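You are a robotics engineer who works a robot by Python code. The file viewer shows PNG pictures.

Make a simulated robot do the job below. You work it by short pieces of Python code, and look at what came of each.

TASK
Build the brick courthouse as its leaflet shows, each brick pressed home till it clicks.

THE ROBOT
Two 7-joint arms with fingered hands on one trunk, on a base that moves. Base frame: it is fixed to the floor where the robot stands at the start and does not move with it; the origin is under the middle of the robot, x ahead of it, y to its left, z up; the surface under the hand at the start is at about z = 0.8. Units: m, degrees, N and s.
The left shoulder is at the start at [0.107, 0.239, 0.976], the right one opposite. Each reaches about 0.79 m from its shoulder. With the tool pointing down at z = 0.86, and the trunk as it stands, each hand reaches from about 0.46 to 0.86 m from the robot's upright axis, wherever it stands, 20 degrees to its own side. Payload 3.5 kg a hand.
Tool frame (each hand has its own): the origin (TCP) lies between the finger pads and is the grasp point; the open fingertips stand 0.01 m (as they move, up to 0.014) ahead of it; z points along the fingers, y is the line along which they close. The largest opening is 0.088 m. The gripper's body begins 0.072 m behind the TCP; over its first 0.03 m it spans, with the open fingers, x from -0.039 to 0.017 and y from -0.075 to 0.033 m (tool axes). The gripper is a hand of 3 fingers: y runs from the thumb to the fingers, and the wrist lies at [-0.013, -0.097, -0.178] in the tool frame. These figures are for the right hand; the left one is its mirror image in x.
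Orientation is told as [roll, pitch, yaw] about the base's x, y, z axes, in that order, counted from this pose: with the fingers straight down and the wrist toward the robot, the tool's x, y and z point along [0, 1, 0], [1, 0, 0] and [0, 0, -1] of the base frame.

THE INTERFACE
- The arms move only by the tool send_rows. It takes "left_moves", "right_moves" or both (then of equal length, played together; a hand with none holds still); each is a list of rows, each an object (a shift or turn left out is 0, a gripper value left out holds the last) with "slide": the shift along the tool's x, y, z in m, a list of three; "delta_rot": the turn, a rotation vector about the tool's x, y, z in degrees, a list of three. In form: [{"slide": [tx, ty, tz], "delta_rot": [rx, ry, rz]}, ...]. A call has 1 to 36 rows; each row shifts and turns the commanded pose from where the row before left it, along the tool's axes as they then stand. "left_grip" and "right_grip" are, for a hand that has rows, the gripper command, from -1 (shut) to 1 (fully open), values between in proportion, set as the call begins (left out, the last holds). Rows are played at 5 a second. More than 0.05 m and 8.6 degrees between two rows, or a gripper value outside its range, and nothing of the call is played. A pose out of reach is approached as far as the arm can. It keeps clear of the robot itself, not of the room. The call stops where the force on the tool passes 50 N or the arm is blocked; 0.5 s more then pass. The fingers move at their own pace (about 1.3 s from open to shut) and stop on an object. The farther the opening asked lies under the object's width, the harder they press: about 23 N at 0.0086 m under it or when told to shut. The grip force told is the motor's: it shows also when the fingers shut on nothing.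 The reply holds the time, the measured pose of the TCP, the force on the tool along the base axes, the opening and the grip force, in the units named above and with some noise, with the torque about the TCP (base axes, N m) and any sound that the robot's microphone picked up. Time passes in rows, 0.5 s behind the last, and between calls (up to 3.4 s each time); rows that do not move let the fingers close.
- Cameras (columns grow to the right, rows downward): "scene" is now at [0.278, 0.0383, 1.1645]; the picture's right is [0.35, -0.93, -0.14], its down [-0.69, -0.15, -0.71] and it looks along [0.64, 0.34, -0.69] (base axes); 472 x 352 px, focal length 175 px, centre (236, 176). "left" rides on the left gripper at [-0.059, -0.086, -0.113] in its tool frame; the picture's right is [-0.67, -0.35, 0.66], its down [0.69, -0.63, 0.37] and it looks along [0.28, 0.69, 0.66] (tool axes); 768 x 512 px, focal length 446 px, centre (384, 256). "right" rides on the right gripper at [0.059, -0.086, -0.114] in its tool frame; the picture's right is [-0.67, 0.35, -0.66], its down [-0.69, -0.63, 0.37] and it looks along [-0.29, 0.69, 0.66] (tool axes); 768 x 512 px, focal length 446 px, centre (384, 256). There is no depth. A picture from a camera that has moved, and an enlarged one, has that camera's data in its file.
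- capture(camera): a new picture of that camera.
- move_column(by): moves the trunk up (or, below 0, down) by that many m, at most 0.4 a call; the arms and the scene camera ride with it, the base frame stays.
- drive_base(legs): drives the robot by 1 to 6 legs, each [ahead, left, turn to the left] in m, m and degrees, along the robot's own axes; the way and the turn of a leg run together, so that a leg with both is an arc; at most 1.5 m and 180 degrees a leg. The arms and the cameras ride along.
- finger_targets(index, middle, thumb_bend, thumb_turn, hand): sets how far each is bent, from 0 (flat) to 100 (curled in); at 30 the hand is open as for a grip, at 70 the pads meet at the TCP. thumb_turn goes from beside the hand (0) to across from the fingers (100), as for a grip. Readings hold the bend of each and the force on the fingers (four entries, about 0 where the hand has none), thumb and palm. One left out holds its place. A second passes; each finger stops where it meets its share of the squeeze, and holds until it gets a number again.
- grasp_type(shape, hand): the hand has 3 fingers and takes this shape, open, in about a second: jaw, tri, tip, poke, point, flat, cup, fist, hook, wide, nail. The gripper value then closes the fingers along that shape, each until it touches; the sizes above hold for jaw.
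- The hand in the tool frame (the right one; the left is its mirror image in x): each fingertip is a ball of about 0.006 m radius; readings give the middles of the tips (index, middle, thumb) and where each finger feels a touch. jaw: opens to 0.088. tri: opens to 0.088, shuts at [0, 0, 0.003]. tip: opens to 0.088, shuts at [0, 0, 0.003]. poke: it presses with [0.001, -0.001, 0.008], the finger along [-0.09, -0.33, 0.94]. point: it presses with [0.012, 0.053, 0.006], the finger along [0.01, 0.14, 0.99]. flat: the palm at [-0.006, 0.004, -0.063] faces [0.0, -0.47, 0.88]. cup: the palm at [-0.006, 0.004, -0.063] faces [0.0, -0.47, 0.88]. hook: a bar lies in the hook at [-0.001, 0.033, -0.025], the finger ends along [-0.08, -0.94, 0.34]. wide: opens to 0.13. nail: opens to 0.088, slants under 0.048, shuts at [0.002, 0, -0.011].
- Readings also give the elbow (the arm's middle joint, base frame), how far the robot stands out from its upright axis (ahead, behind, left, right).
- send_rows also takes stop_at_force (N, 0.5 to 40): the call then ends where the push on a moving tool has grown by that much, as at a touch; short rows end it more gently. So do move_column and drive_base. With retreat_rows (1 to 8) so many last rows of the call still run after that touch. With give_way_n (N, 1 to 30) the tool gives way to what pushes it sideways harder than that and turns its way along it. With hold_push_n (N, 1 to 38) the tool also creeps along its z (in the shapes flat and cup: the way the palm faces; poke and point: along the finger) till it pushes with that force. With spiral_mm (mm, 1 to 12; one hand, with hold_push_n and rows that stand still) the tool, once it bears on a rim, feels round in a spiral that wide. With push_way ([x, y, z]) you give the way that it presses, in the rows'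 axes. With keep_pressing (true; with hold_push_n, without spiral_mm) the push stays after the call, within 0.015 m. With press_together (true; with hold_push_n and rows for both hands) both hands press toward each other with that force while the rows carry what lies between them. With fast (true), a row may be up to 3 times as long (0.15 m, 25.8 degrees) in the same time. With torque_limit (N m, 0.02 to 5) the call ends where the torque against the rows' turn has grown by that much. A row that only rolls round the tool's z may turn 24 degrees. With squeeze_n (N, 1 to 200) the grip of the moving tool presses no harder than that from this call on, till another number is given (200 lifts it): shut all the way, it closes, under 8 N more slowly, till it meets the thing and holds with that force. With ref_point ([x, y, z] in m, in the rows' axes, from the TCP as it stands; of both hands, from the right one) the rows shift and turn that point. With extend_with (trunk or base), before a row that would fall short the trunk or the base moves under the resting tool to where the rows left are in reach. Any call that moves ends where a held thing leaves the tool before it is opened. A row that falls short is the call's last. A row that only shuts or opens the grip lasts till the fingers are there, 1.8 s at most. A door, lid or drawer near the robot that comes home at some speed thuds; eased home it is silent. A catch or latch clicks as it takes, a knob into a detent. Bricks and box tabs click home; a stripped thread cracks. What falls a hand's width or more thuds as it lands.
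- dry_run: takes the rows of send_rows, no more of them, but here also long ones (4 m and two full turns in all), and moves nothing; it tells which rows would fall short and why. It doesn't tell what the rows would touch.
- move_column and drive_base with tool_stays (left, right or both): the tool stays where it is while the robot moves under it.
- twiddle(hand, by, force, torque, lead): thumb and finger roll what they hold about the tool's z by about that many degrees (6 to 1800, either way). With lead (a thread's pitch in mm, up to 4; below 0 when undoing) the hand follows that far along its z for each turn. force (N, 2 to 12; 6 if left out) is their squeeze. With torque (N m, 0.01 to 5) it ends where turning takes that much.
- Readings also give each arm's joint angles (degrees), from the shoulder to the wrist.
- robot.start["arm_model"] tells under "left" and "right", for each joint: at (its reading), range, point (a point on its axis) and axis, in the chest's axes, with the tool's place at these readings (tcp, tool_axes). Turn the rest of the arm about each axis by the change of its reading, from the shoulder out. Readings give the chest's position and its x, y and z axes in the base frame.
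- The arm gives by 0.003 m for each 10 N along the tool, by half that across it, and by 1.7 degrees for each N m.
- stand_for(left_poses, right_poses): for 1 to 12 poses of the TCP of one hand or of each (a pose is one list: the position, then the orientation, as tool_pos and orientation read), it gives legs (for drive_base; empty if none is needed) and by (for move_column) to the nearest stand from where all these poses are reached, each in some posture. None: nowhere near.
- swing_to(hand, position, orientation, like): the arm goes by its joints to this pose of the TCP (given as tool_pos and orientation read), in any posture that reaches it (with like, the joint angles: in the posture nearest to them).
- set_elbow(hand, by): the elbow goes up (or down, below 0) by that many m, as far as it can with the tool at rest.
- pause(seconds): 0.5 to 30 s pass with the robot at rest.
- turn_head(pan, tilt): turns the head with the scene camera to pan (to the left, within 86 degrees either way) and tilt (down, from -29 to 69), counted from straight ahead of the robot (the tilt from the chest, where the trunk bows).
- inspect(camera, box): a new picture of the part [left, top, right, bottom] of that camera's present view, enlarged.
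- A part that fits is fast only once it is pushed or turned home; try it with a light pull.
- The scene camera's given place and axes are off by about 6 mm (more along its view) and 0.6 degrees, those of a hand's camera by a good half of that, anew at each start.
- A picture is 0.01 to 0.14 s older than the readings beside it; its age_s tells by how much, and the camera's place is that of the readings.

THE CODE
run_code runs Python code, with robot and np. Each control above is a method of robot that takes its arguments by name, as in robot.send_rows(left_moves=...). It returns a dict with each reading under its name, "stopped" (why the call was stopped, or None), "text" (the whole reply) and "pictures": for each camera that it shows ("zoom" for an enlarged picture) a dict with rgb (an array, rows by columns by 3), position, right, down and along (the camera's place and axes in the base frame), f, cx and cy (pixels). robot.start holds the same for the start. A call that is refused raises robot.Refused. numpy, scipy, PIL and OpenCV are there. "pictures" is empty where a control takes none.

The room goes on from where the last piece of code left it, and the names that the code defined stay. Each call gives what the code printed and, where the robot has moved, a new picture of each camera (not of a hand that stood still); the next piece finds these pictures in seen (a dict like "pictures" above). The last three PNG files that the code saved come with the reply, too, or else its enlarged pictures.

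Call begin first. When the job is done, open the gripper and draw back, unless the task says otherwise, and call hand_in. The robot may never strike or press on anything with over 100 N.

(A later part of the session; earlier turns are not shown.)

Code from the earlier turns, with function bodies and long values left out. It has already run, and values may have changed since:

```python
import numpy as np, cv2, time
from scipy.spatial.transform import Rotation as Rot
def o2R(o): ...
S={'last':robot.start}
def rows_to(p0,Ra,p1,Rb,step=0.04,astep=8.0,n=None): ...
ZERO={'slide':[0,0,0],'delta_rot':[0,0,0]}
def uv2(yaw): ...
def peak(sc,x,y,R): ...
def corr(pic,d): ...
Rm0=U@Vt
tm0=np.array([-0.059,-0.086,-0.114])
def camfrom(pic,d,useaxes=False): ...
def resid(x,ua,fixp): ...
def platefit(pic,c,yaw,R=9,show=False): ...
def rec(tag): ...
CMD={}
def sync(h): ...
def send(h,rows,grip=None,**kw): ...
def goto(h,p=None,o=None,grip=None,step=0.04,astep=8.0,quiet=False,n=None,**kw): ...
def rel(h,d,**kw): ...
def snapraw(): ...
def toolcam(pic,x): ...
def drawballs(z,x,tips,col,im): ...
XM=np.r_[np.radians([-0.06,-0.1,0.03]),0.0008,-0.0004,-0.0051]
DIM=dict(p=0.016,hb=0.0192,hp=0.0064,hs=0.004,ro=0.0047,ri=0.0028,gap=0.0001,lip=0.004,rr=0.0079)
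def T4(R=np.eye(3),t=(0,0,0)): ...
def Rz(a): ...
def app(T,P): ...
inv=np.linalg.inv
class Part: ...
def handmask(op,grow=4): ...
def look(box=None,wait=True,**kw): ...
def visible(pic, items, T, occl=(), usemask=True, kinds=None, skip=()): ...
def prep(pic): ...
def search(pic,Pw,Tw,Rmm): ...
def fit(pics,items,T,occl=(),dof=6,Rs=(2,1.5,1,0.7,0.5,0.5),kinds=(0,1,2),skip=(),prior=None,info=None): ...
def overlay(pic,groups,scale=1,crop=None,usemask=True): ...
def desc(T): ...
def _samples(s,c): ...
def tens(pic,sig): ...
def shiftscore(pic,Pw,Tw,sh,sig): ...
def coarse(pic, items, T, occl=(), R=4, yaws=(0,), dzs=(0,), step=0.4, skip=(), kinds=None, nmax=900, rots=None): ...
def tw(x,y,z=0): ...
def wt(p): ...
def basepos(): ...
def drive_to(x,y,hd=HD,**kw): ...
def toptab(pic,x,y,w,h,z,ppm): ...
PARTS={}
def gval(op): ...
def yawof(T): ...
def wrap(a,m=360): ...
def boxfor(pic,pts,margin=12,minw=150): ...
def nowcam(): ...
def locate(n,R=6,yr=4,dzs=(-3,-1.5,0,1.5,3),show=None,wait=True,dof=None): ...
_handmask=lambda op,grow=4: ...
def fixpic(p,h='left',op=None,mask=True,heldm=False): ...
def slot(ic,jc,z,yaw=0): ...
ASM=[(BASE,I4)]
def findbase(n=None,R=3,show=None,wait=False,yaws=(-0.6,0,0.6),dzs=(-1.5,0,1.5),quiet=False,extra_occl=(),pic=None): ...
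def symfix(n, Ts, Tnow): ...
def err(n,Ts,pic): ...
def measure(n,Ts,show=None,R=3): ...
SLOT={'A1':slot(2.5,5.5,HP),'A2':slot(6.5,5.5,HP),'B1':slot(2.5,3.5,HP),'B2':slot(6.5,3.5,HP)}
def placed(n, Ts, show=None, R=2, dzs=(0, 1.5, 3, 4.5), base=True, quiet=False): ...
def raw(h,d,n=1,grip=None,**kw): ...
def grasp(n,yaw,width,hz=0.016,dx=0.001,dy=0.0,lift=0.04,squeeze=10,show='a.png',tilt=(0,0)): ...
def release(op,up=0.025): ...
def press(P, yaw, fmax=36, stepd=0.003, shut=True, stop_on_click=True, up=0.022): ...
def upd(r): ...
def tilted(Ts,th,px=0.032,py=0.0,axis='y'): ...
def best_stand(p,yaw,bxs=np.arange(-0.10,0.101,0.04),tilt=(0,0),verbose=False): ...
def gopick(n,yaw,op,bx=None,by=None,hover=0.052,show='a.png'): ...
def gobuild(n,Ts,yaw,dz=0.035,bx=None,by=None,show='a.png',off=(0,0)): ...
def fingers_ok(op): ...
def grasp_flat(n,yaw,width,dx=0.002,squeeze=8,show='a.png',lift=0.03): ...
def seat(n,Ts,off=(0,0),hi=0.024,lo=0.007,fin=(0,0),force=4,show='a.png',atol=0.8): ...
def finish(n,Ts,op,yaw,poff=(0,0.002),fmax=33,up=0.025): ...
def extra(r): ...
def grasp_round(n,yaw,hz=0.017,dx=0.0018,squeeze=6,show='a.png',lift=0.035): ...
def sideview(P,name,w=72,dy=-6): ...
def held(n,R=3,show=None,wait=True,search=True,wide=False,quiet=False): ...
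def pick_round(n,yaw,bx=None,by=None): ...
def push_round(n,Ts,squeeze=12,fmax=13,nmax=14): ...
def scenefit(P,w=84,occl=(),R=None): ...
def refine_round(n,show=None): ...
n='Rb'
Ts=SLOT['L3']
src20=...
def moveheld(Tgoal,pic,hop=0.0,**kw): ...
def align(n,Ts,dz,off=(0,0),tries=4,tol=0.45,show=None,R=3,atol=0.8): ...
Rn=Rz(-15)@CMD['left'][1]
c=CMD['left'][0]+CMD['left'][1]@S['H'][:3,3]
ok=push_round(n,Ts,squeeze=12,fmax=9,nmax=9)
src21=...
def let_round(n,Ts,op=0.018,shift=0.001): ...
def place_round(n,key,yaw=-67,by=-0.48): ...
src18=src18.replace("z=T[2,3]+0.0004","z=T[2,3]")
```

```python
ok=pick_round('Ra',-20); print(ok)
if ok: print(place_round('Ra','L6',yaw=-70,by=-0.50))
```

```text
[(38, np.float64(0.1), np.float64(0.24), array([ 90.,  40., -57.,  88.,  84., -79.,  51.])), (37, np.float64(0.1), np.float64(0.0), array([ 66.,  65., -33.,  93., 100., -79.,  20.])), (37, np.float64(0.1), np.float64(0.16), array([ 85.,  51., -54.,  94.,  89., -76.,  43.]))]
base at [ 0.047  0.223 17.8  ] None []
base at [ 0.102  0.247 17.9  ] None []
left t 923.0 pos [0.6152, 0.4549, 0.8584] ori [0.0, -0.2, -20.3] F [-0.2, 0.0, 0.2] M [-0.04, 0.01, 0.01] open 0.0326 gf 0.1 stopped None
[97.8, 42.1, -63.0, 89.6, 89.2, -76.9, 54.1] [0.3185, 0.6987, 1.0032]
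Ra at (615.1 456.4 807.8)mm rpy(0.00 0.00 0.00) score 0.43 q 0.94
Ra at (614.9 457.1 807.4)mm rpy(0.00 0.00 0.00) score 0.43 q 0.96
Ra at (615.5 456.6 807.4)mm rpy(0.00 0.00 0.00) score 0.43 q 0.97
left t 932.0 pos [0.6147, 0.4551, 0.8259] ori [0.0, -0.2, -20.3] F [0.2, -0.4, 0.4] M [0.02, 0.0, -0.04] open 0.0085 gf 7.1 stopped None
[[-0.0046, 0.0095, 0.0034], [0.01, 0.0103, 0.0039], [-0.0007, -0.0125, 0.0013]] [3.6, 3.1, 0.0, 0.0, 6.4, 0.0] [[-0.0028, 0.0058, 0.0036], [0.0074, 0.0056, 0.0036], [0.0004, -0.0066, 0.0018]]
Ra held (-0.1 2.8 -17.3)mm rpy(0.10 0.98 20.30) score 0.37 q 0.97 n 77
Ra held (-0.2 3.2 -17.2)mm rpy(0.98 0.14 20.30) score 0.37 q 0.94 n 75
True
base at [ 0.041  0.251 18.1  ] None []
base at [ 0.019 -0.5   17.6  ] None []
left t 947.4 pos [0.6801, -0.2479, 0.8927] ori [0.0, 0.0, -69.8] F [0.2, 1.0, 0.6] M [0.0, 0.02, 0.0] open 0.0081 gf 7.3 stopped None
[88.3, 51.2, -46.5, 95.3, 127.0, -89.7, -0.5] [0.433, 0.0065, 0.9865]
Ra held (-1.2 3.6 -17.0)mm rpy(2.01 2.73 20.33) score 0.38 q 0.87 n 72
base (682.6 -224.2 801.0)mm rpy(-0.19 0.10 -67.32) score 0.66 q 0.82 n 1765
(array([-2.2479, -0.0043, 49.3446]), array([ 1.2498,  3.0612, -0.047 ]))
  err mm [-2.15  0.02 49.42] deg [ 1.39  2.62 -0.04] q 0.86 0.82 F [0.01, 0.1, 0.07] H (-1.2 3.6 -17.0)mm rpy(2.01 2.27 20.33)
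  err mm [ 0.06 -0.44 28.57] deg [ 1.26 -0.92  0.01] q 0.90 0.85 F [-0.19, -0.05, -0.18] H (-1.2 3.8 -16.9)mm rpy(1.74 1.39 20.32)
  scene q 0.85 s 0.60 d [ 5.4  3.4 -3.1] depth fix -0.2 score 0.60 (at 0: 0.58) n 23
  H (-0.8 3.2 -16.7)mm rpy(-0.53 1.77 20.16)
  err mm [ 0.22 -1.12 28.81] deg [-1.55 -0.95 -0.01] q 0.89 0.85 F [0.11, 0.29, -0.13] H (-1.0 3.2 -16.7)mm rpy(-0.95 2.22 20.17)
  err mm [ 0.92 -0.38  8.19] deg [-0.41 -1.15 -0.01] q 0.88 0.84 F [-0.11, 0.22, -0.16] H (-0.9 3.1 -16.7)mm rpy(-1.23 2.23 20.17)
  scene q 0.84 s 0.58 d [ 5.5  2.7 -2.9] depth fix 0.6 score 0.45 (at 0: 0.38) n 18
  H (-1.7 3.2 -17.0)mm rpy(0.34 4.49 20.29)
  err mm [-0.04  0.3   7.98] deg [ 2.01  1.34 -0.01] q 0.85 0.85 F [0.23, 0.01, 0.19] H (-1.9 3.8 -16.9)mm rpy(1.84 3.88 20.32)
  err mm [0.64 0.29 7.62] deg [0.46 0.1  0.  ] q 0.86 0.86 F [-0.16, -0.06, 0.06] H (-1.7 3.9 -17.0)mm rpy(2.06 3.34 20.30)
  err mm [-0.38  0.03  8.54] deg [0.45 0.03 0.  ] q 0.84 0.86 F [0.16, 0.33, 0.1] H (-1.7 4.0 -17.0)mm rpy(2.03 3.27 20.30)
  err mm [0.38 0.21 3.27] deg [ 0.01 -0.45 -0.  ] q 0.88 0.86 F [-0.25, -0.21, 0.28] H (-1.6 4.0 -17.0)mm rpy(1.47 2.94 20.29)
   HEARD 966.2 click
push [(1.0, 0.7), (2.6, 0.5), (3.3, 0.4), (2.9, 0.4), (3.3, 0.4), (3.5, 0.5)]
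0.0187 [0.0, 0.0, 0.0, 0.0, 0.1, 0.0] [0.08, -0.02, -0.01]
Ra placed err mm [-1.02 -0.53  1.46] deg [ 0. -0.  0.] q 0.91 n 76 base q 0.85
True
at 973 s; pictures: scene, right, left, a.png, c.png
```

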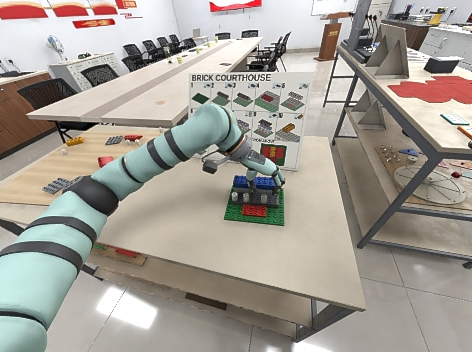

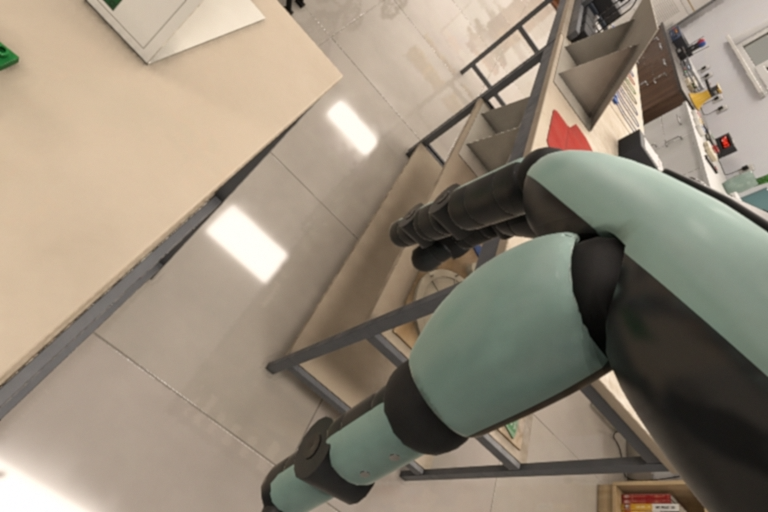

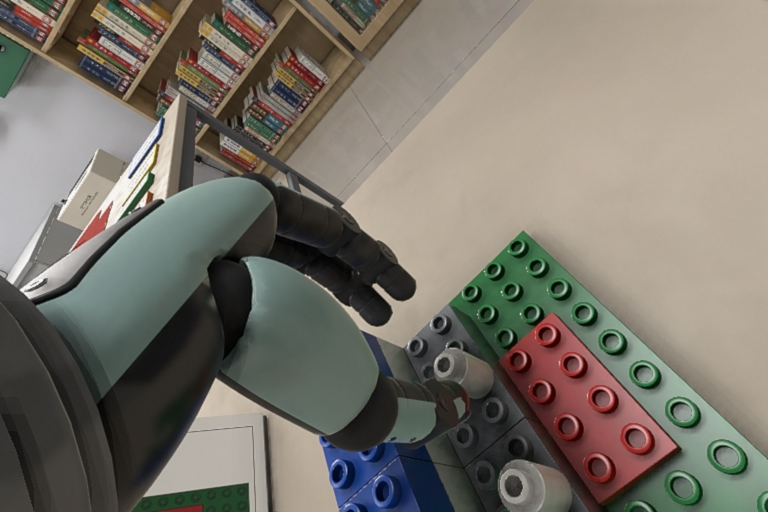

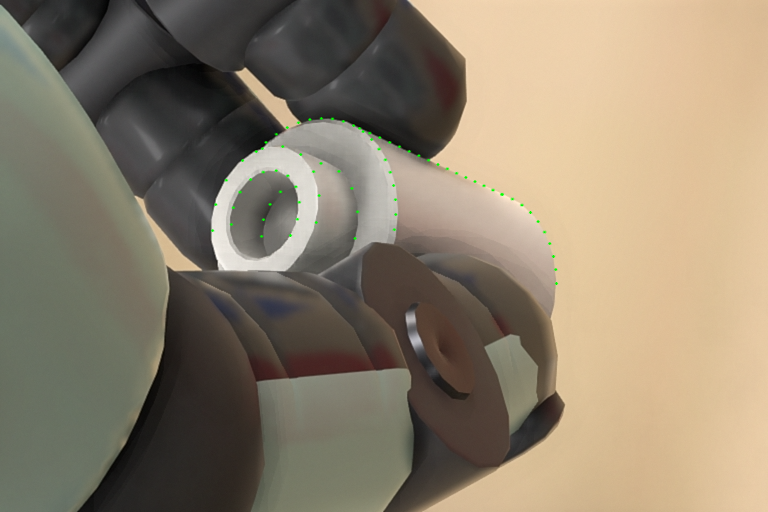

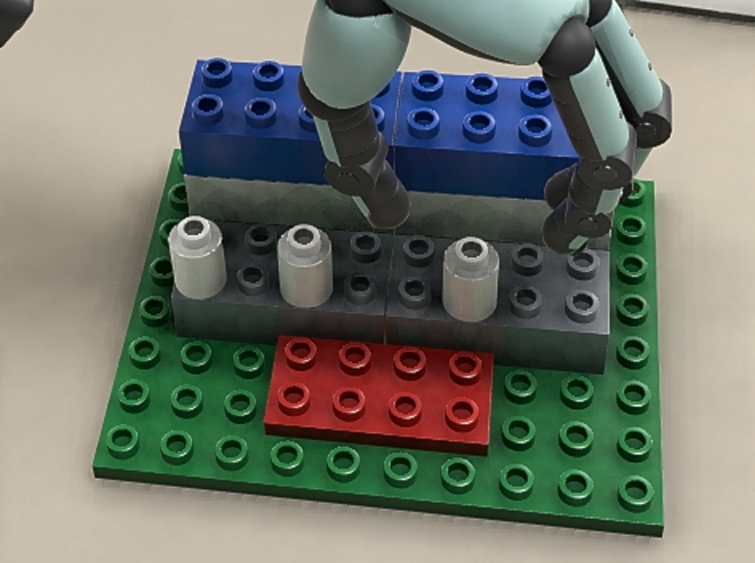

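```python
ok=pick_round('Rd',-10); print(ok)
if ok: print(place_round('Rd','L8',yaw=-82,by=-0.50))
```

```text
[(38, np.float64(0.06), np.float64(0.46), array([ 92.,  39., -60.,  89.,  80., -82.,  65.])), (38, np.float64(0.1), np.float64(0.54), array([ 98.,  29., -65.,  88.,  78., -86.,  78.])), (37, np.float64(0.02), np.float64(0.3), array([ 81.,  55., -48.,  86.,  89., -77.,  40.]))]
base at [ 0.057  0.461 17.6  ] None []
left t 984.0 pos [0.52, 0.6489, 0.8584] ori [0.1, -0.1, -9.8] F [-0.5, -0.1, 0.2] M [0.01, -0.01, -0.02] open 0.0331 gf 0.0 stopped None
[99.1, 41.0, -64.5, 88.7, 85.3, -81.1, 67.3] [0.2187, 0.8762, 1.0078]
Rd at (521.9 652.6 808.8)mm rpy(0.00 0.00 0.00) score 0.41 q 0.93
Rd at (521.4 652.5 808.2)mm rpy(0.00 0.00 0.00) score 0.42 q 0.94
Rd at (520.9 651.8 808.2)mm rpy(0.00 0.00 0.00) score 0.41 q 0.95
left t 993.3 pos [0.52, 0.6499, 0.8258] ori [0.1, -0.1, -9.8] F [1.1, -0.2, 0.4] M [0.0, -0.03, 0.01] open 0.0111 gf 5.1 stopped None
[[-0.0044, 0.0104, 0.0031], [0.0088, 0.01, 0.0027], [-0.0004, -0.0114, 0.002]] [2.5, 2.5, 0.0, 0.1, 4.4, 0.1] [[-0.0038, 0.0056, 0.0031], [0.0066, 0.0065, 0.0025], [0.0013, -0.0065, 0.002]]
Rd held (-0.2 1.7 -17.2)mm rpy(-0.84 -0.71 9.80) score 0.40 q 0.95 n 78
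Rd held (-0.2 1.7 -17.2)mm rpy(-0.96 -0.62 9.80) score 0.42 q 0.92 n 78
True
base at [ 0.027 -0.501 17.4  ] None []
left t 1007.2 pos [0.6934, -0.2781, 0.8906] ori [0.2, 0.0, -82.1] F [0.4, 0.3, -0.5] M [0.01, 0.01, 0.02] open 0.0111 gf 5.6 stopped None
[89.8, 42.9, -44.9, 88.2, 131.7, -98.0, -7.8] [0.4663, -0.0256, 0.9772]
Rd held (-1.0 2.4 -17.0)mm rpy(0.77 2.22 9.87) score 0.36 q 0.89 n 77
base (681.4 -224.0 801.1)mm rpy(-0.12 -0.01 -67.44) score 0.72 q 0.86 n 1544
(array([-1.1889,  0.7326, 49.0082]), array([ 1.2772,  2.085 , -0.021 ]))
  err mm [-1.05  0.75 49.1 ] deg [ 1.41  1.48 -0.02] q 0.91 0.85 F [0.12, -0.02, 0.17] H (-0.8 2.5 -16.9)mm rpy(0.94 1.63 9.88)
  err mm [-0.43  0.7  27.84] deg [ 1.39  1.34 -0.02] q 0.88 0.86 F [0.31, -0.21, 0.08] H (-0.8 2.5 -16.9)mm rpy(0.98 1.47 9.88)
  scene q 0.85 s 0.51 d [ 7.2  4.5 -3.7] depth fix 0.0 score 0.63 (at 0: 0.63) n 53
  H (-0.8 2.5 -16.9)mm rpy(0.98 1.45 9.88)
  err mm [-0.38  0.62 27.79] deg [ 1.41  1.22 -0.02] q 0.88 0.87 F [0.33, -0.02, -0.03] H (-0.7 2.5 -16.9)mm rpy(1.00 1.35 9.88)
  err mm [ 0.89 -0.32  8.38] deg [ 1.31  1.22 -0.01] q 0.86 0.88 F [0.1, -0.41, -0.09] H (-0.7 2.4 -17.0)mm rpy(0.90 1.40 9.88)
  scene q 0.81 s 0.50 d [ 7.2  3.4 -3.4] depth fix 0.2 score 0.52 (at 0: 0.51) n 29
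  H (-0.5 2.5 -17.2)mm rpy(0.90 1.45 9.88)
  err mm [ 1.03 -0.25  8.13] deg [ 1.27  1.36 -0.01] q 0.86 0.87 F [-0.06, -0.28, -0.42] H (-0.5 2.5 -17.2)mm rpy(0.86 1.53 9.88)
  err mm [-0.29 -0.09  7.99] deg [ 0.22  0.71 -0.  ] q 0.86 0.89 F [0.39, -0.14, -0.24] H (-0.5 2.5 -17.2)mm rpy(0.77 1.50 9.87)
  err mm [-0.62  0.01  2.66] deg [ 1.14  3.16 -0.02] q 0.84 0.88 F [0.23, -0.26, -0.65] H (-1.4 2.5 -17.0)mm rpy(1.52 4.01 9.90)
   HEARD 1025.1 click
push [(1.3, 0.6), (2.5, 0.6), (3.7, 0.3), (3.4, 1.8), (4.7, 0.6), (5.6, 1.0)]
0.016 [0.1, 0.0, 0.0, 0.1, 0.3, 0.0] [0.08, -0.06, -0.54]
Rd placed err mm [0.11 0.01 0.53] deg [ 0. -0. -0.] q 0.79 n 91 base q 0.87
True
at 1032 s; pictures: scene, right, left, a.png, c.png
```

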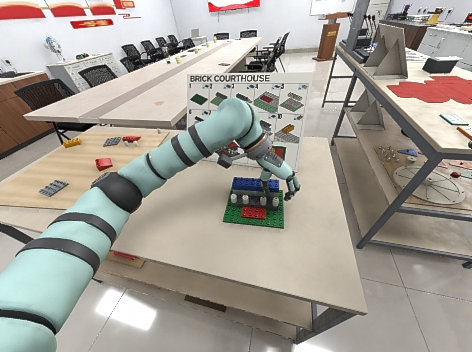

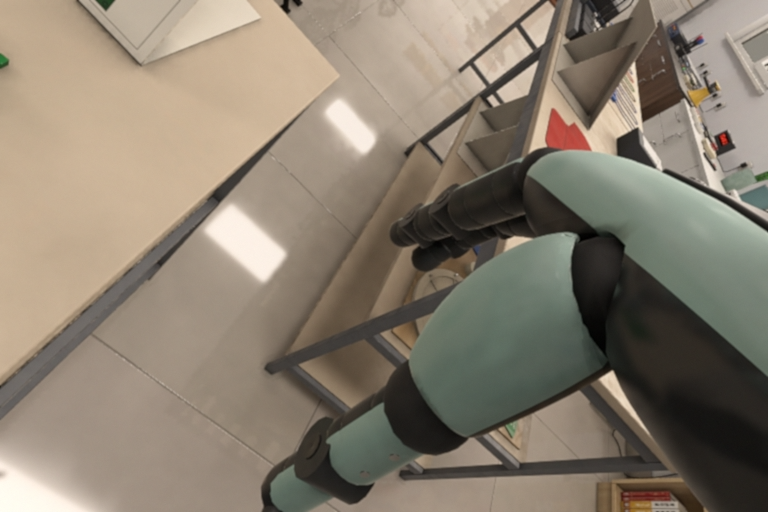

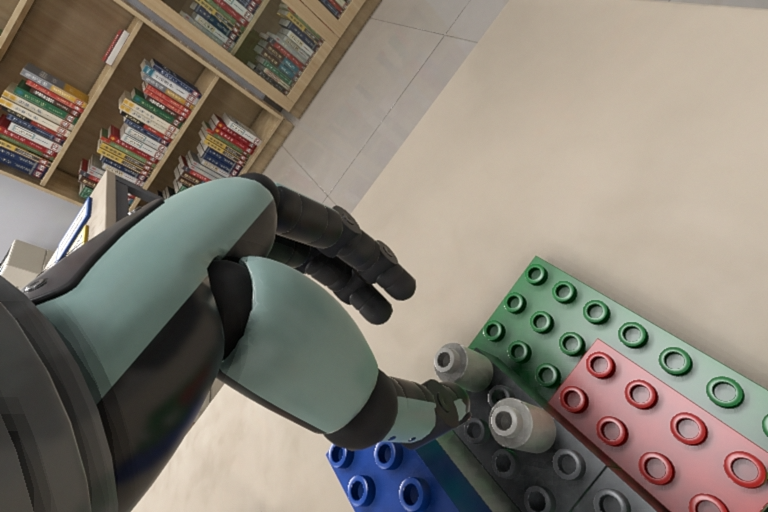

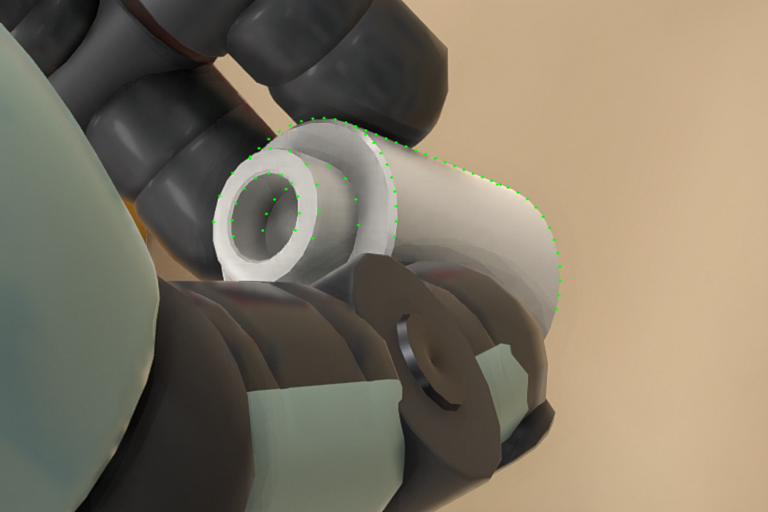

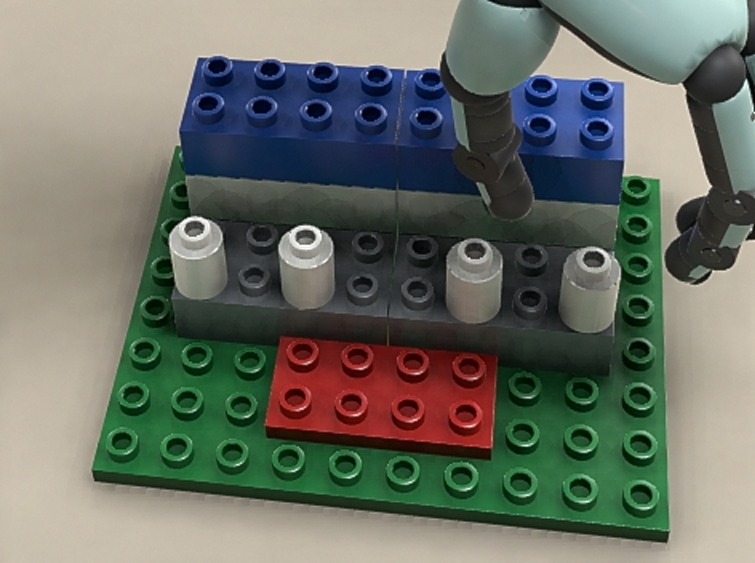

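```python
src22=r'''
def viewpose(P,o,uv=(570,270),dist=0.2):
    R=o2R(o); Rc=R@Rm0; d=Rc@np.array([(uv[0]-384)/445.6,(uv[1]-256)/445.6,1]); d/=np.linalg.norm(d)
    return np.array(P)-d*dist-R@(tm0+XM[3:])
def audit(names=None,zoomit=True):
    pic=findbase(wait=True,R=4); out={}
    for k,(p,Tl) in enumerate(ASM):
        if k==0 or (names and p.name not in names): continue
        T=S['TB']@Tl; occl=[(a,S['TB']@b) for j,(a,b) in enumerate(ASM) if j!=k]
        # visible samples, with touching neighbours not grown
        P,Tn,K,I=visible(pic,ASM,S['TB'],skip=[j for j in range(len(ASM)) if j!=k]); m=np.isin(K,(0,1,2,4,5))
        if m.sum()<25: print(p.name,'hidden'); continue
        z=look(boxfor(nowcam(),app(S['TB'],P[m]),margin=15,minw=150),wait=False) if zoomit else pic
        P,Tn,K,I=visible(z,ASM,S['TB'],skip=[j for j in range(len(ASM)) if j!=k],kinds=(0,1,2,4,5))
        ds=np.arange(-1.5,4.6,0.1); sc=[shiftscore(z,app(S['TB'],P+[0,0,d/1000]),Tn@S['TB'][:3,:3].T,np.zeros((1,2)),0.8)[0] for d in ds]
        out[p.name]=ds[int(np.argmax(sc))]; print(p.name,'dz %.1f score %.2f n %d'%(out[p.name],max(sc),len(P)),end=' | ')
    print(); return pic
'''
open('lib21.py','w').write(src22); exec(src22)
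r=rel('left',[0,0,0.04],quiet=True)
p=viewpose(app(S['TB'],[0,-0.01,0.04]),[0,0,10],uv=(570,290),dist=0.235); print(p,wt(p))
goto('left',[CMD['left'][0][0],CMD['left'][0][1],max(p[2],0.92)],quiet=True)
r=goto('left',np.r_[p[:2],max(p[2],0.90)],[0,0,10]); pic=audit()
```

```text
[ 0.6418 -0.1854  0.9297] [ 0.5531 -0.3747]
left t 1035.8 pos [0.6416, -0.1856, 0.9273] ori [-0.5, -0.1, 9.9] F [-0.4, 0.2, 0.5] M [-0.01, -0.02, 0.01] open 0.0357 gf 0.1 stopped None
base (681.3 -224.0 801.0)mm rpy(0.02 0.04 -67.72) score 0.72 q 0.77 n 2891
G1 dz -0.7 score 0.87 n 56 | G2 dz -0.6 score 0.87 n 67 | G3 dz 0.1 score 0.78 n 403 | G4 dz 0.1 score 0.78 n 414 | RP dz 0.0 score 0.84 n 540 | W2 dz 0.5 score 0.89 n 85 | W1 dz 0.5 score 0.86 n 89 | Bl2 dz 0.0 score 0.82 n 501 | Bl1 dz -0.1 score 0.82 n 550 | Rh dz 0.2 score 0.81 n 126 | Rb dz 0.1 score 0.75 n 126 | Ra dz 0.0 score 0.83 n 126 | Rd dz 0.4 score 0.55 n 127 |
at 1036 s; pictures: scene, left, 1663_zoom.png, 1664_zoom.png, 1665_zoom.png
```

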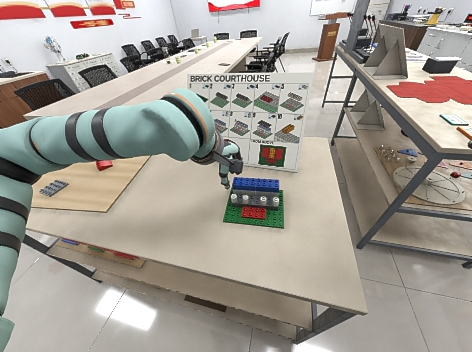

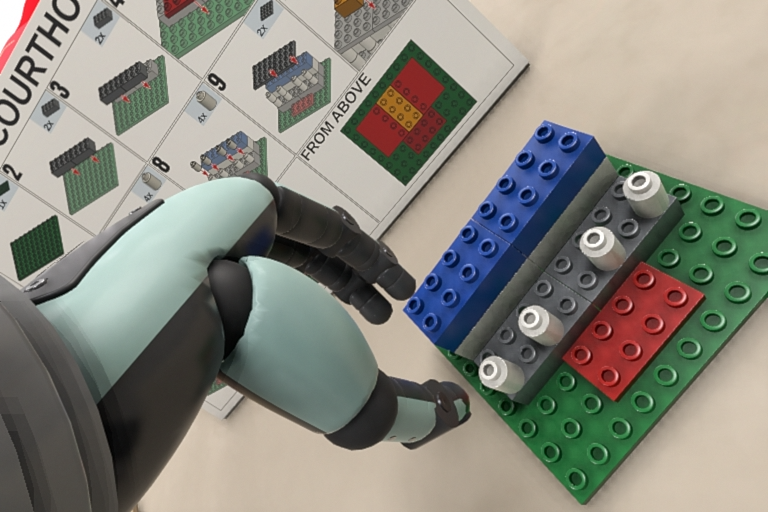

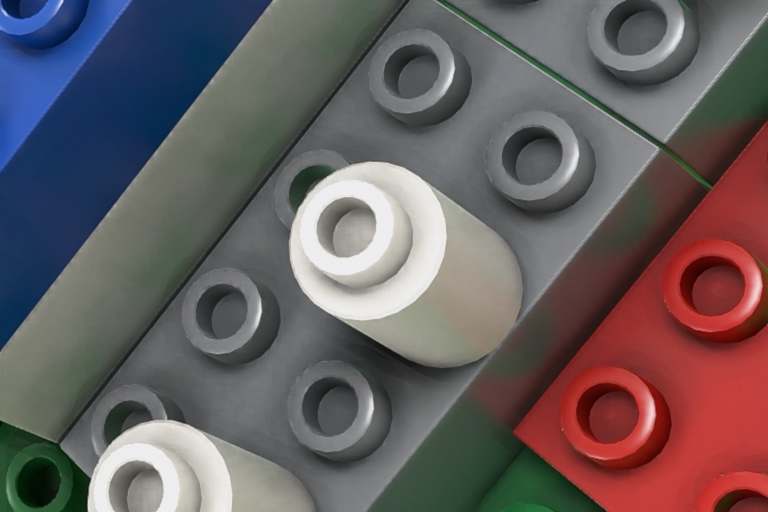

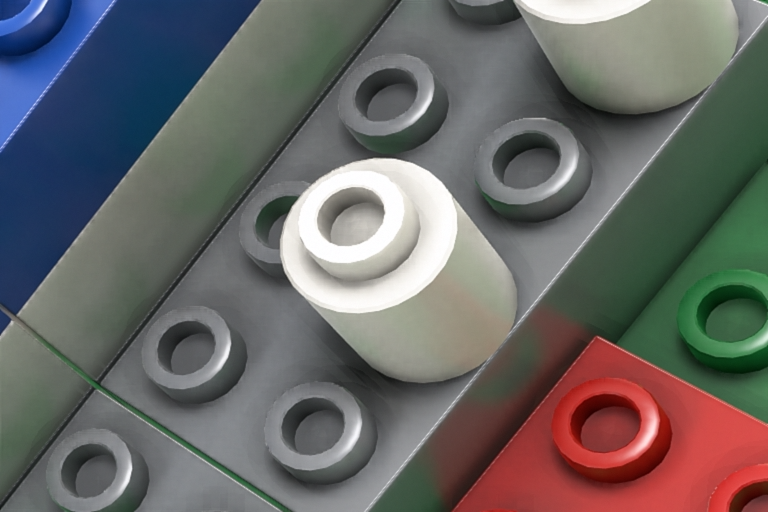

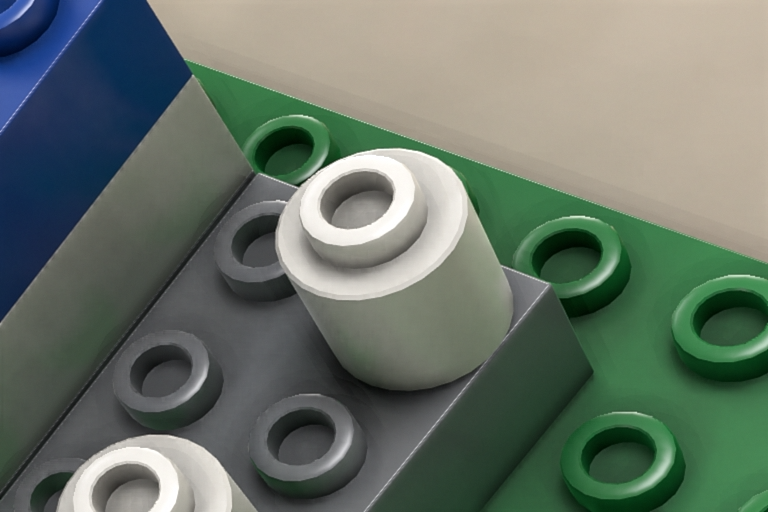

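```python
ok=pick_round('Re',15); print(ok)
if ok: print(place_round('Re','U1',yaw=-70,by=-0.46))
```

```text
[(37, np.float64(-0.1), np.float64(0.6), array([ 107.,   27.,  -78.,   95.,   85., -102.,  123.])), (35, np.float64(-0.06), np.float64(0.6), array([ 112.,   28.,  -83.,  103.,   89., -104.,  133.])), (31, np.float64(-0.1), np.float64(0.52), array([ 103.,   42.,  -77.,  108.,   84., -101.,  121.]))]
base at [-0.108  0.607 18.2  ] None []
left t 1047.9 pos [0.2722, 0.6359, 0.851] ori [0.1, 0.0, 15.1] F [0.2, 0.3, 0.0] M [0.01, -0.02, -0.02] open 0.0313 gf 0.0 stopped None
[111.2, 25.9, -76.8, 91.5, 89.1, -102.9, 120.6] [0.0517, 0.8818, 1.0463]
Re at (268.5 637.6 801.0)mm rpy(0.00 0.00 0.00) score 0.38 q 0.92
Re at (268.4 637.7 801.3)mm rpy(0.00 0.00 0.00) score 0.39 q 0.94
Re at (267.2 637.2 801.3)mm rpy(0.00 0.00 0.00) score 0.37 q 0.95
left t 1056.7 pos [0.2704, 0.6359, 0.8182] ori [0.1, 0.0, 15.2] F [-0.1, -0.8, 0.2] M [0.0, 0.03, -0.02] open 0.0083 gf 7.1 stopped None
[[-0.005, 0.0076, 0.0033], [0.0092, 0.0116, 0.0035], [-0.0002, -0.011, 0.002]] [3.6, 2.9, 0.0, 0.0, 5.8, 0.0] [[-0.0023, 0.0054, 0.0028], [0.0076, 0.0074, 0.0031], [0.0021, -0.0067, 0.0025]]
Re held (-0.4 4.0 -17.1)mm rpy(1.54 -0.24 -15.21) score 0.32 q 0.96 n 68
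Re held (0.0 4.3 -17.2)mm rpy(1.24 0.11 -15.21) score 0.37 q 0.90 n 68
True
base at [ 0.018 -0.454 17.8  ] None []
left t 1073.4 pos [0.6479, -0.1767, 0.8962] ori [0.1, 0.1, -69.9] F [0.3, 0.1, -0.7] M [-0.03, 0.01, -0.01] open 0.0089 gf 7.4 stopped None
[81.9, 52.1, -37.3, 98.4, 128.4, -97.9, 2.3] [0.4001, 0.0639, 0.9638]
Re held (-0.6 4.6 -17.1)mm rpy(-1.98 1.78 -15.28) score 0.32 q 0.83 n 62
base (681.6 -222.7 800.2)mm rpy(-0.02 -0.09 -67.74) score 0.67 q 0.76 n 1977
(array([ 0.6659, -0.4636, 34.0031]), array([-1.271 ,  2.3491,  0.0311]))
  err mm [ 0.71 -0.45 34.09] deg [-1.09  1.99  0.02] q 0.85 0.76 F [-0.13, -0.22, -0.07] H (-0.5 4.6 -17.0)mm rpy(-1.70 1.50 -15.27)
  err mm [ 0.73  0.88 28.66] deg [-0.83 -0.44 -0.  ] q 0.83 0.76 F [-0.47, 0.01, -0.05] H (-0.4 4.7 -16.9)mm rpy(-1.57 1.10 -15.26)
  scene q 0.88 s 0.60 d [ 7.   2.1 -2.1] depth fix 0.4 score 0.61 (at 0: 0.58) n 66
  H (-0.2 4.8 -17.2)mm rpy(-1.42 0.90 -15.26)
  err mm [ 1.08  1.07 28.49] deg [-0.72 -0.9  -0.  ] q 0.83 0.76 F [0.06, 0.04, 0.21] H (-0.1 4.8 -17.1)mm rpy(-1.32 0.69 -15.26)
  err mm [0.06 0.05 7.64] deg [-0.94 -0.87 -0.01] q 0.85 0.77 F [0.24, 0.19, -0.23] H (-0.1 4.8 -17.1)mm rpy(-1.37 0.63 -15.26)
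  scene q 0.89 s 0.58 d [ 6.9  2.5 -2.6] depth fix 0.2 score 0.56 (at 0: 0.56) n 53
  H (0.0 4.9 -17.3)mm rpy(-1.34 0.56 -15.26)
  err mm [0.22 0.15 7.53] deg [-0.9  -1.04 -0.01] q 0.83 0.76 F [-0.02, 0.11, -0.05] H (0.1 4.9 -17.2)mm rpy(-1.29 0.48 -15.26)
  err mm [-0.3   0.05  2.59] deg [0.57 1.96 0.  ] q 0.79 0.77 F [0.07, -0.1, 1.9] H (-0.5 5.3 -17.0)mm rpy(-0.78 3.78 -15.24)
   HEARD 1087.9 click
push [(2.7, 1.0), (3.1, 1.0), (3.1, 0.7), (2.5, 0.4), (5.1, 0.7)]
0.0196 [0.1, 0.1, 0.0, 0.0, 0.0, 0.0] [0.24, -0.1, 0.08]
Re placed err mm [ 1.4   1.05 -1.78] deg [ 0. -0. -0.] q 0.77 n 66 base q 0.76
True
at 1095 s; pictures: scene, right, left, a.png, c.png
```

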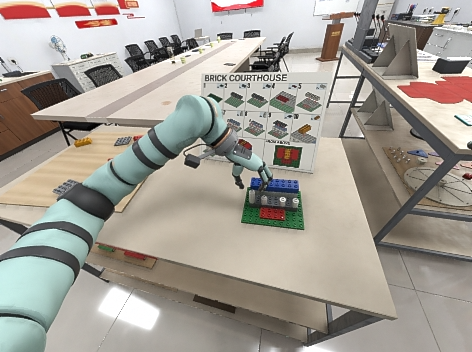

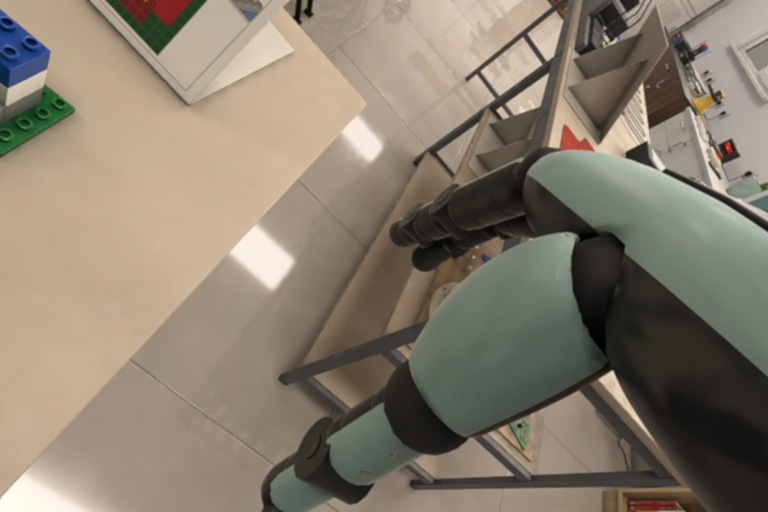

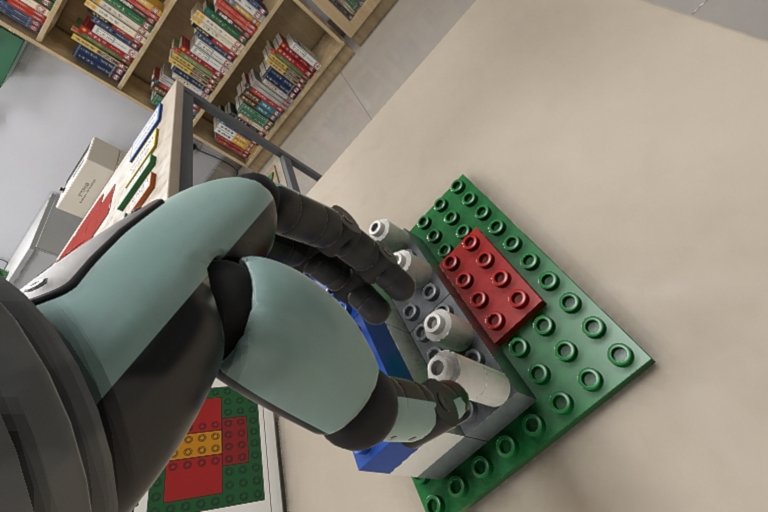

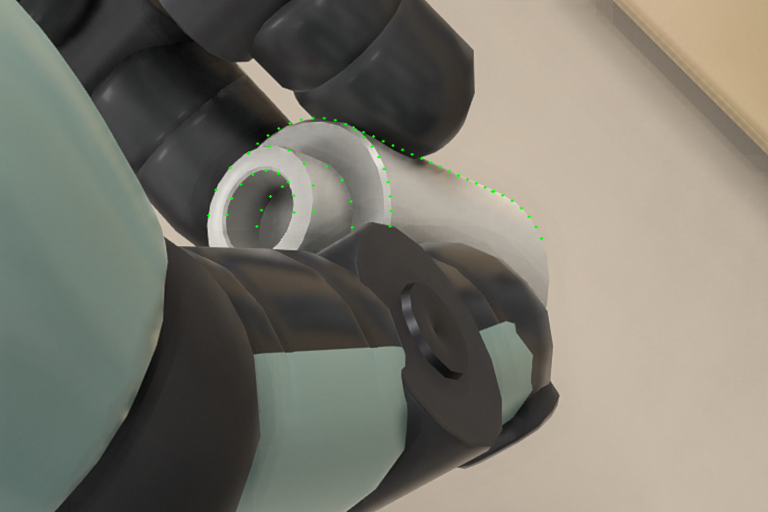

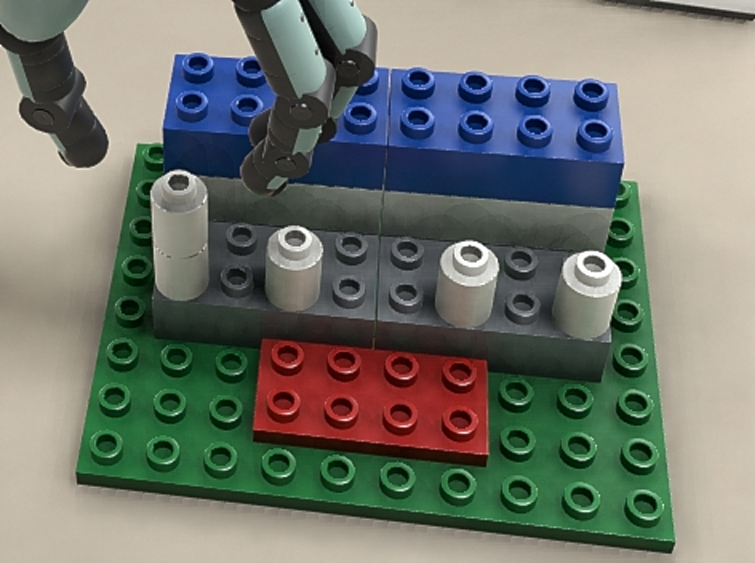

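```python
ok=pick_round('Rg',0); print(ok)
if ok: print(place_round('Rg','U3',yaw=-84,by=-0.47))
```

```text
[(35, np.float64(0.1), np.float64(-0.01), array([ 84.,  49., -49.,  78.,  83., -79.,  48.])), (35, np.float64(0.1), np.float64(-0.09), array([ 77.,  56., -41.,  77.,  87., -78.,  37.])), (34, np.float64(0.1), np.float64(0.07), array([ 89.,  40., -53.,  74.,  79., -81.,  56.]))]
base at [ 0.051 -0.01  18.2  ] None []
base at [ 0.096 -0.012 17.9  ] None []
left t 1104.9 pos [0.7236, 0.3918, 0.8568] ori [-0.1, -0.2, -0.1] F [-0.2, 0.4, 0.5] M [-0.01, 0.03, -0.02] open 0.0328 gf 0.0 stopped None
[87.4, 51.2, -49.5, 78.6, 86.5, -81.3, 49.3] [0.3546, 0.4931, 0.9808]
Rg at (724.5 392.1 808.5)mm rpy(0.00 0.00 0.00) score 0.47 q 0.93
Rg at (724.3 392.5 808.5)mm rpy(0.00 0.00 0.00) score 0.45 q 0.94
Rg at (723.7 391.7 808.5)mm rpy(0.00 0.00 0.00) score 0.40 q 0.97
left t 1113.3 pos [0.7236, 0.39, 0.827] ori [-0.1, -0.1, -0.1] F [0.2, 0.1, 0.0] M [0.02, 0.01, 0.01] open 0.0102 gf 5.4 stopped None
[[-0.0047, 0.0101, 0.0025], [0.0098, 0.0108, 0.0029], [0.0009, -0.0108, 0.0025]] [2.5, 2.9, 0.0, 0.0, 4.6, 0.0] [[-0.0023, 0.006, 0.0033], [0.0068, 0.0076, 0.003], [0.0014, -0.0069, 0.002]]
Rg held (-0.3 3.1 -17.2)mm rpy(0.86 0.45 0.10) score 0.41 q 0.95 n 75
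Rg held (-0.4 3.5 -17.2)mm rpy(1.17 0.84 0.11) score 0.38 q 0.95 n 73
True
base at [ 0.045 -0.013 18.   ] None []
base at [ 0.02 -0.47 18.  ] None []
left t 1127.9 pos [0.6625, -0.2061, 0.8956] ori [0.1, 0.0, -84.1] F [0.5, 0.1, -0.2] M [-0.01, 0.0, 0.0] open 0.0101 gf 6.6 stopped None
[84.6, 46.6, -38.3, 90.6, 136.7, -106.0, -8.7] [0.4321, 0.0266, 0.9639]
Rg held (-0.3 3.0 -17.1)mm rpy(-1.31 0.67 0.07) score 0.36 q 0.89 n 71
base (682.0 -221.9 800.1)mm rpy(-0.10 0.01 -68.07) score 0.66 q 0.80 n 1994
(array([ 1.1032, -0.9704, 33.4693]), array([-0.851 ,  0.9106,  0.006 ]))
  err mm [ 1.15 -0.98 33.57] deg [-0.81  0.73  0.  ] q 0.89 0.80 F [0.16, 0.13, 0.0] H (-0.2 3.0 -17.1)mm rpy(-1.22 0.51 0.07)
  err mm [ 0.78 -1.07 27.88] deg [-0.84  0.66  0.  ] q 0.90 0.81 F [-0.09, 0.21, -0.28] H (-0.2 3.1 -17.1)mm rpy(-1.21 0.47 0.07)
  scene q 0.84 s 0.58 d [ 6.2  0.6 -2.7] depth fix 0.8 score 0.62 (at 0: 0.48) n 41
  H (0.1 3.3 -17.6)mm rpy(-1.18 -0.13 0.07)
  err mm [ 1.2  -0.94 27.44] deg [-1.06  0.05 -0.  ] q 0.91 0.80 F [-0.2, 0.27, -0.12] H (0.2 3.3 -17.6)mm rpy(-1.26 -0.18 0.07)
  err mm [-0.67 -0.42  8.54] deg [-1.09  0.12 -0.  ] q 0.90 0.83 F [-0.27, -0.24, 0.07] H (0.2 3.3 -17.6)mm rpy(-1.25 -0.12 0.07)
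  scene q 0.83 s 0.57 d [ 5.5  1.4 -2.1] depth fix 0.0 score 0.52 (at 0: 0.52) n 42
  H (0.2 3.3 -17.6)mm rpy(-1.24 -0.17 0.07)
  err mm [-0.65 -0.45  8.56] deg [-1.12  0.14 -0.  ] q 0.89 0.83 F [0.11, 0.17, 0.27] H (0.2 3.3 -17.6)mm rpy(-1.29 -0.09 0.07)
  err mm [0.4  0.7  8.17] deg [-1.1  0.1 -0. ] q 0.89 0.82 F [-0.13, -0.26, -0.05] H (0.2 3.3 -17.6)mm rpy(-1.26 -0.13 0.07)
  err mm [-0.03 -0.56  8.1 ] deg [-1.06  0.04 -0.  ] q 0.89 0.83 F [0.0, 0.17, -0.33] H (0.2 3.3 -17.6)mm rpy(-1.22 -0.19 0.07)
  err mm [0.01 0.35 8.11] deg [-1.04  0.04 -0.  ] q 0.90 0.83 F [-0.44, -0.33, 0.04] H (0.2 3.3 -17.6)mm rpy(-1.20 -0.17 0.07)
  err mm [-1.08 -0.35  2.02] deg [-2.97  4.71  0.13] q 0.84 0.84 F [0.17, -0.67, -0.41] H (-1.0 2.6 -17.5)mm rpy(-4.35 3.80 -0.00)
  scene q 0.82 s 0.56 d [ 5.8  2.5 -1.7] depth fix 0.0 score 0.47 (at 0: 0.47) n 42
  H (-0.9 2.7 -17.4)mm rpy(-3.99 3.34 0.02)
False
at 1142 s; pictures: scene, right, left, a.png
```

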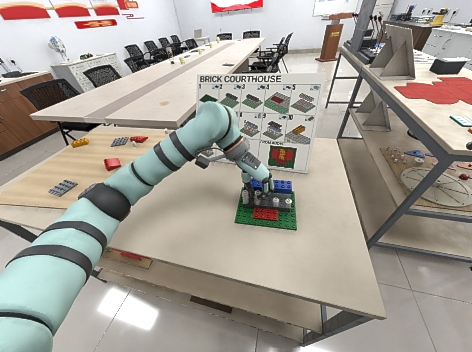

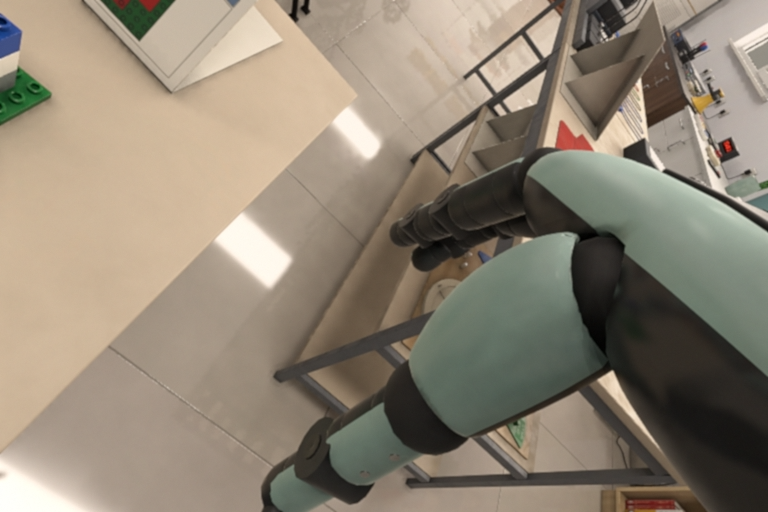

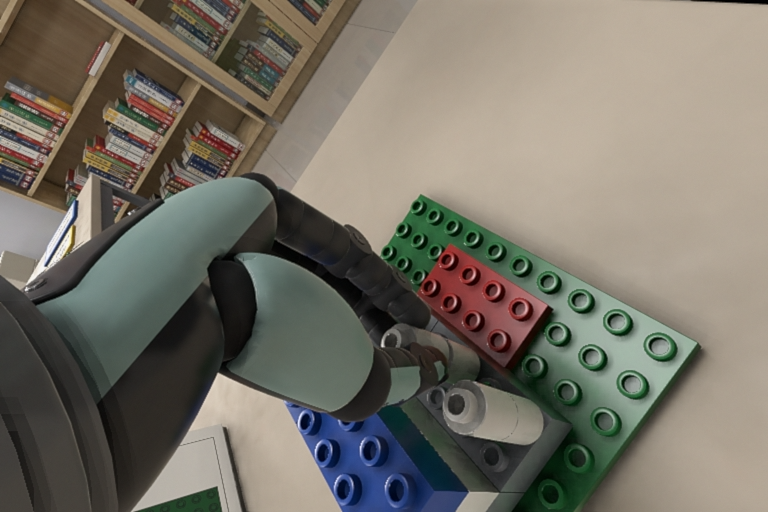

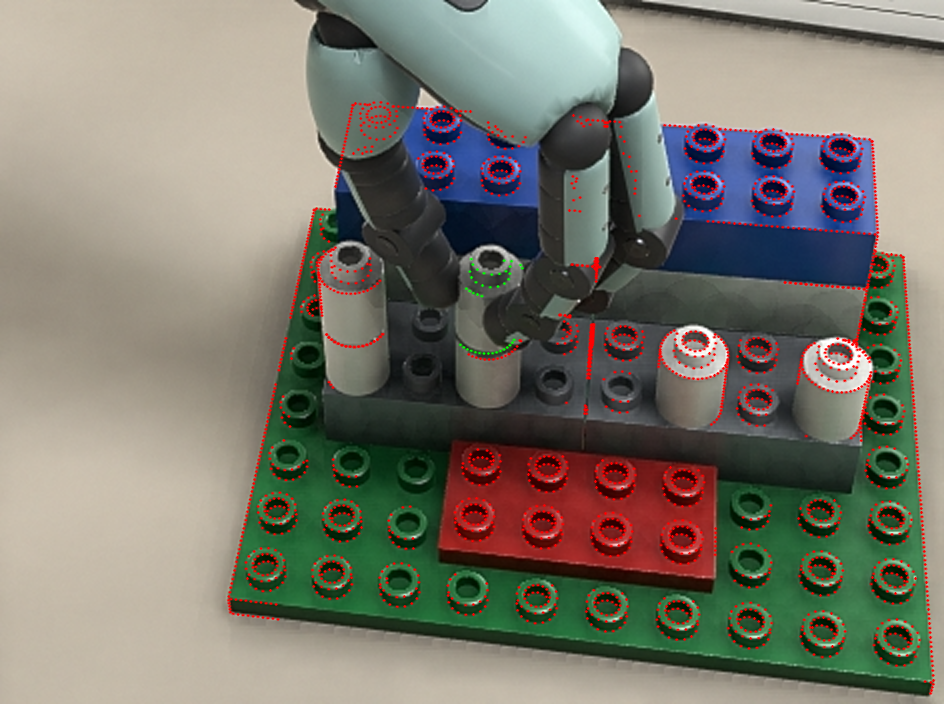

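```python
n='Rg'; Ts=SLOT['U3']
r=raw('left',S['TB'][:3,:3]@[-0.0013,-0.0008,0]); pic,e,a,Tg=measure(n,Ts)
ok=push_round(n,Ts,fmax=10); print(ok)
if ok: e,a,q=let_round(n,Ts); ASM.append((PARTS[n],Ts))
else: refine_round(n,show='a.png')
```

```text
err mm [-1.31 -0.39  2.31] deg [-2.15  3.17  0.06] q 0.87 0.84 F [0.63, -0.61, 0.68] H (-0.8 2.9 -17.3)mm rpy(-3.11 2.56 0.07)
   HEARD 1147.5 click
push [(0.3, 0.4), (2.5, 0.4), (3.4, 0.2), (3.9, 1.1)]
True
0.0184 [0.0, 0.1, 0.1, 0.0, 0.2, 0.0] [-0.01, -0.38, -0.06]
Rg placed err mm [-0.28 -0.21  0.7 ] deg [-0.  0.  0.] q 0.85 n 87 base q 0.80
at 1154 s; pictures: scene, left, c.png
```

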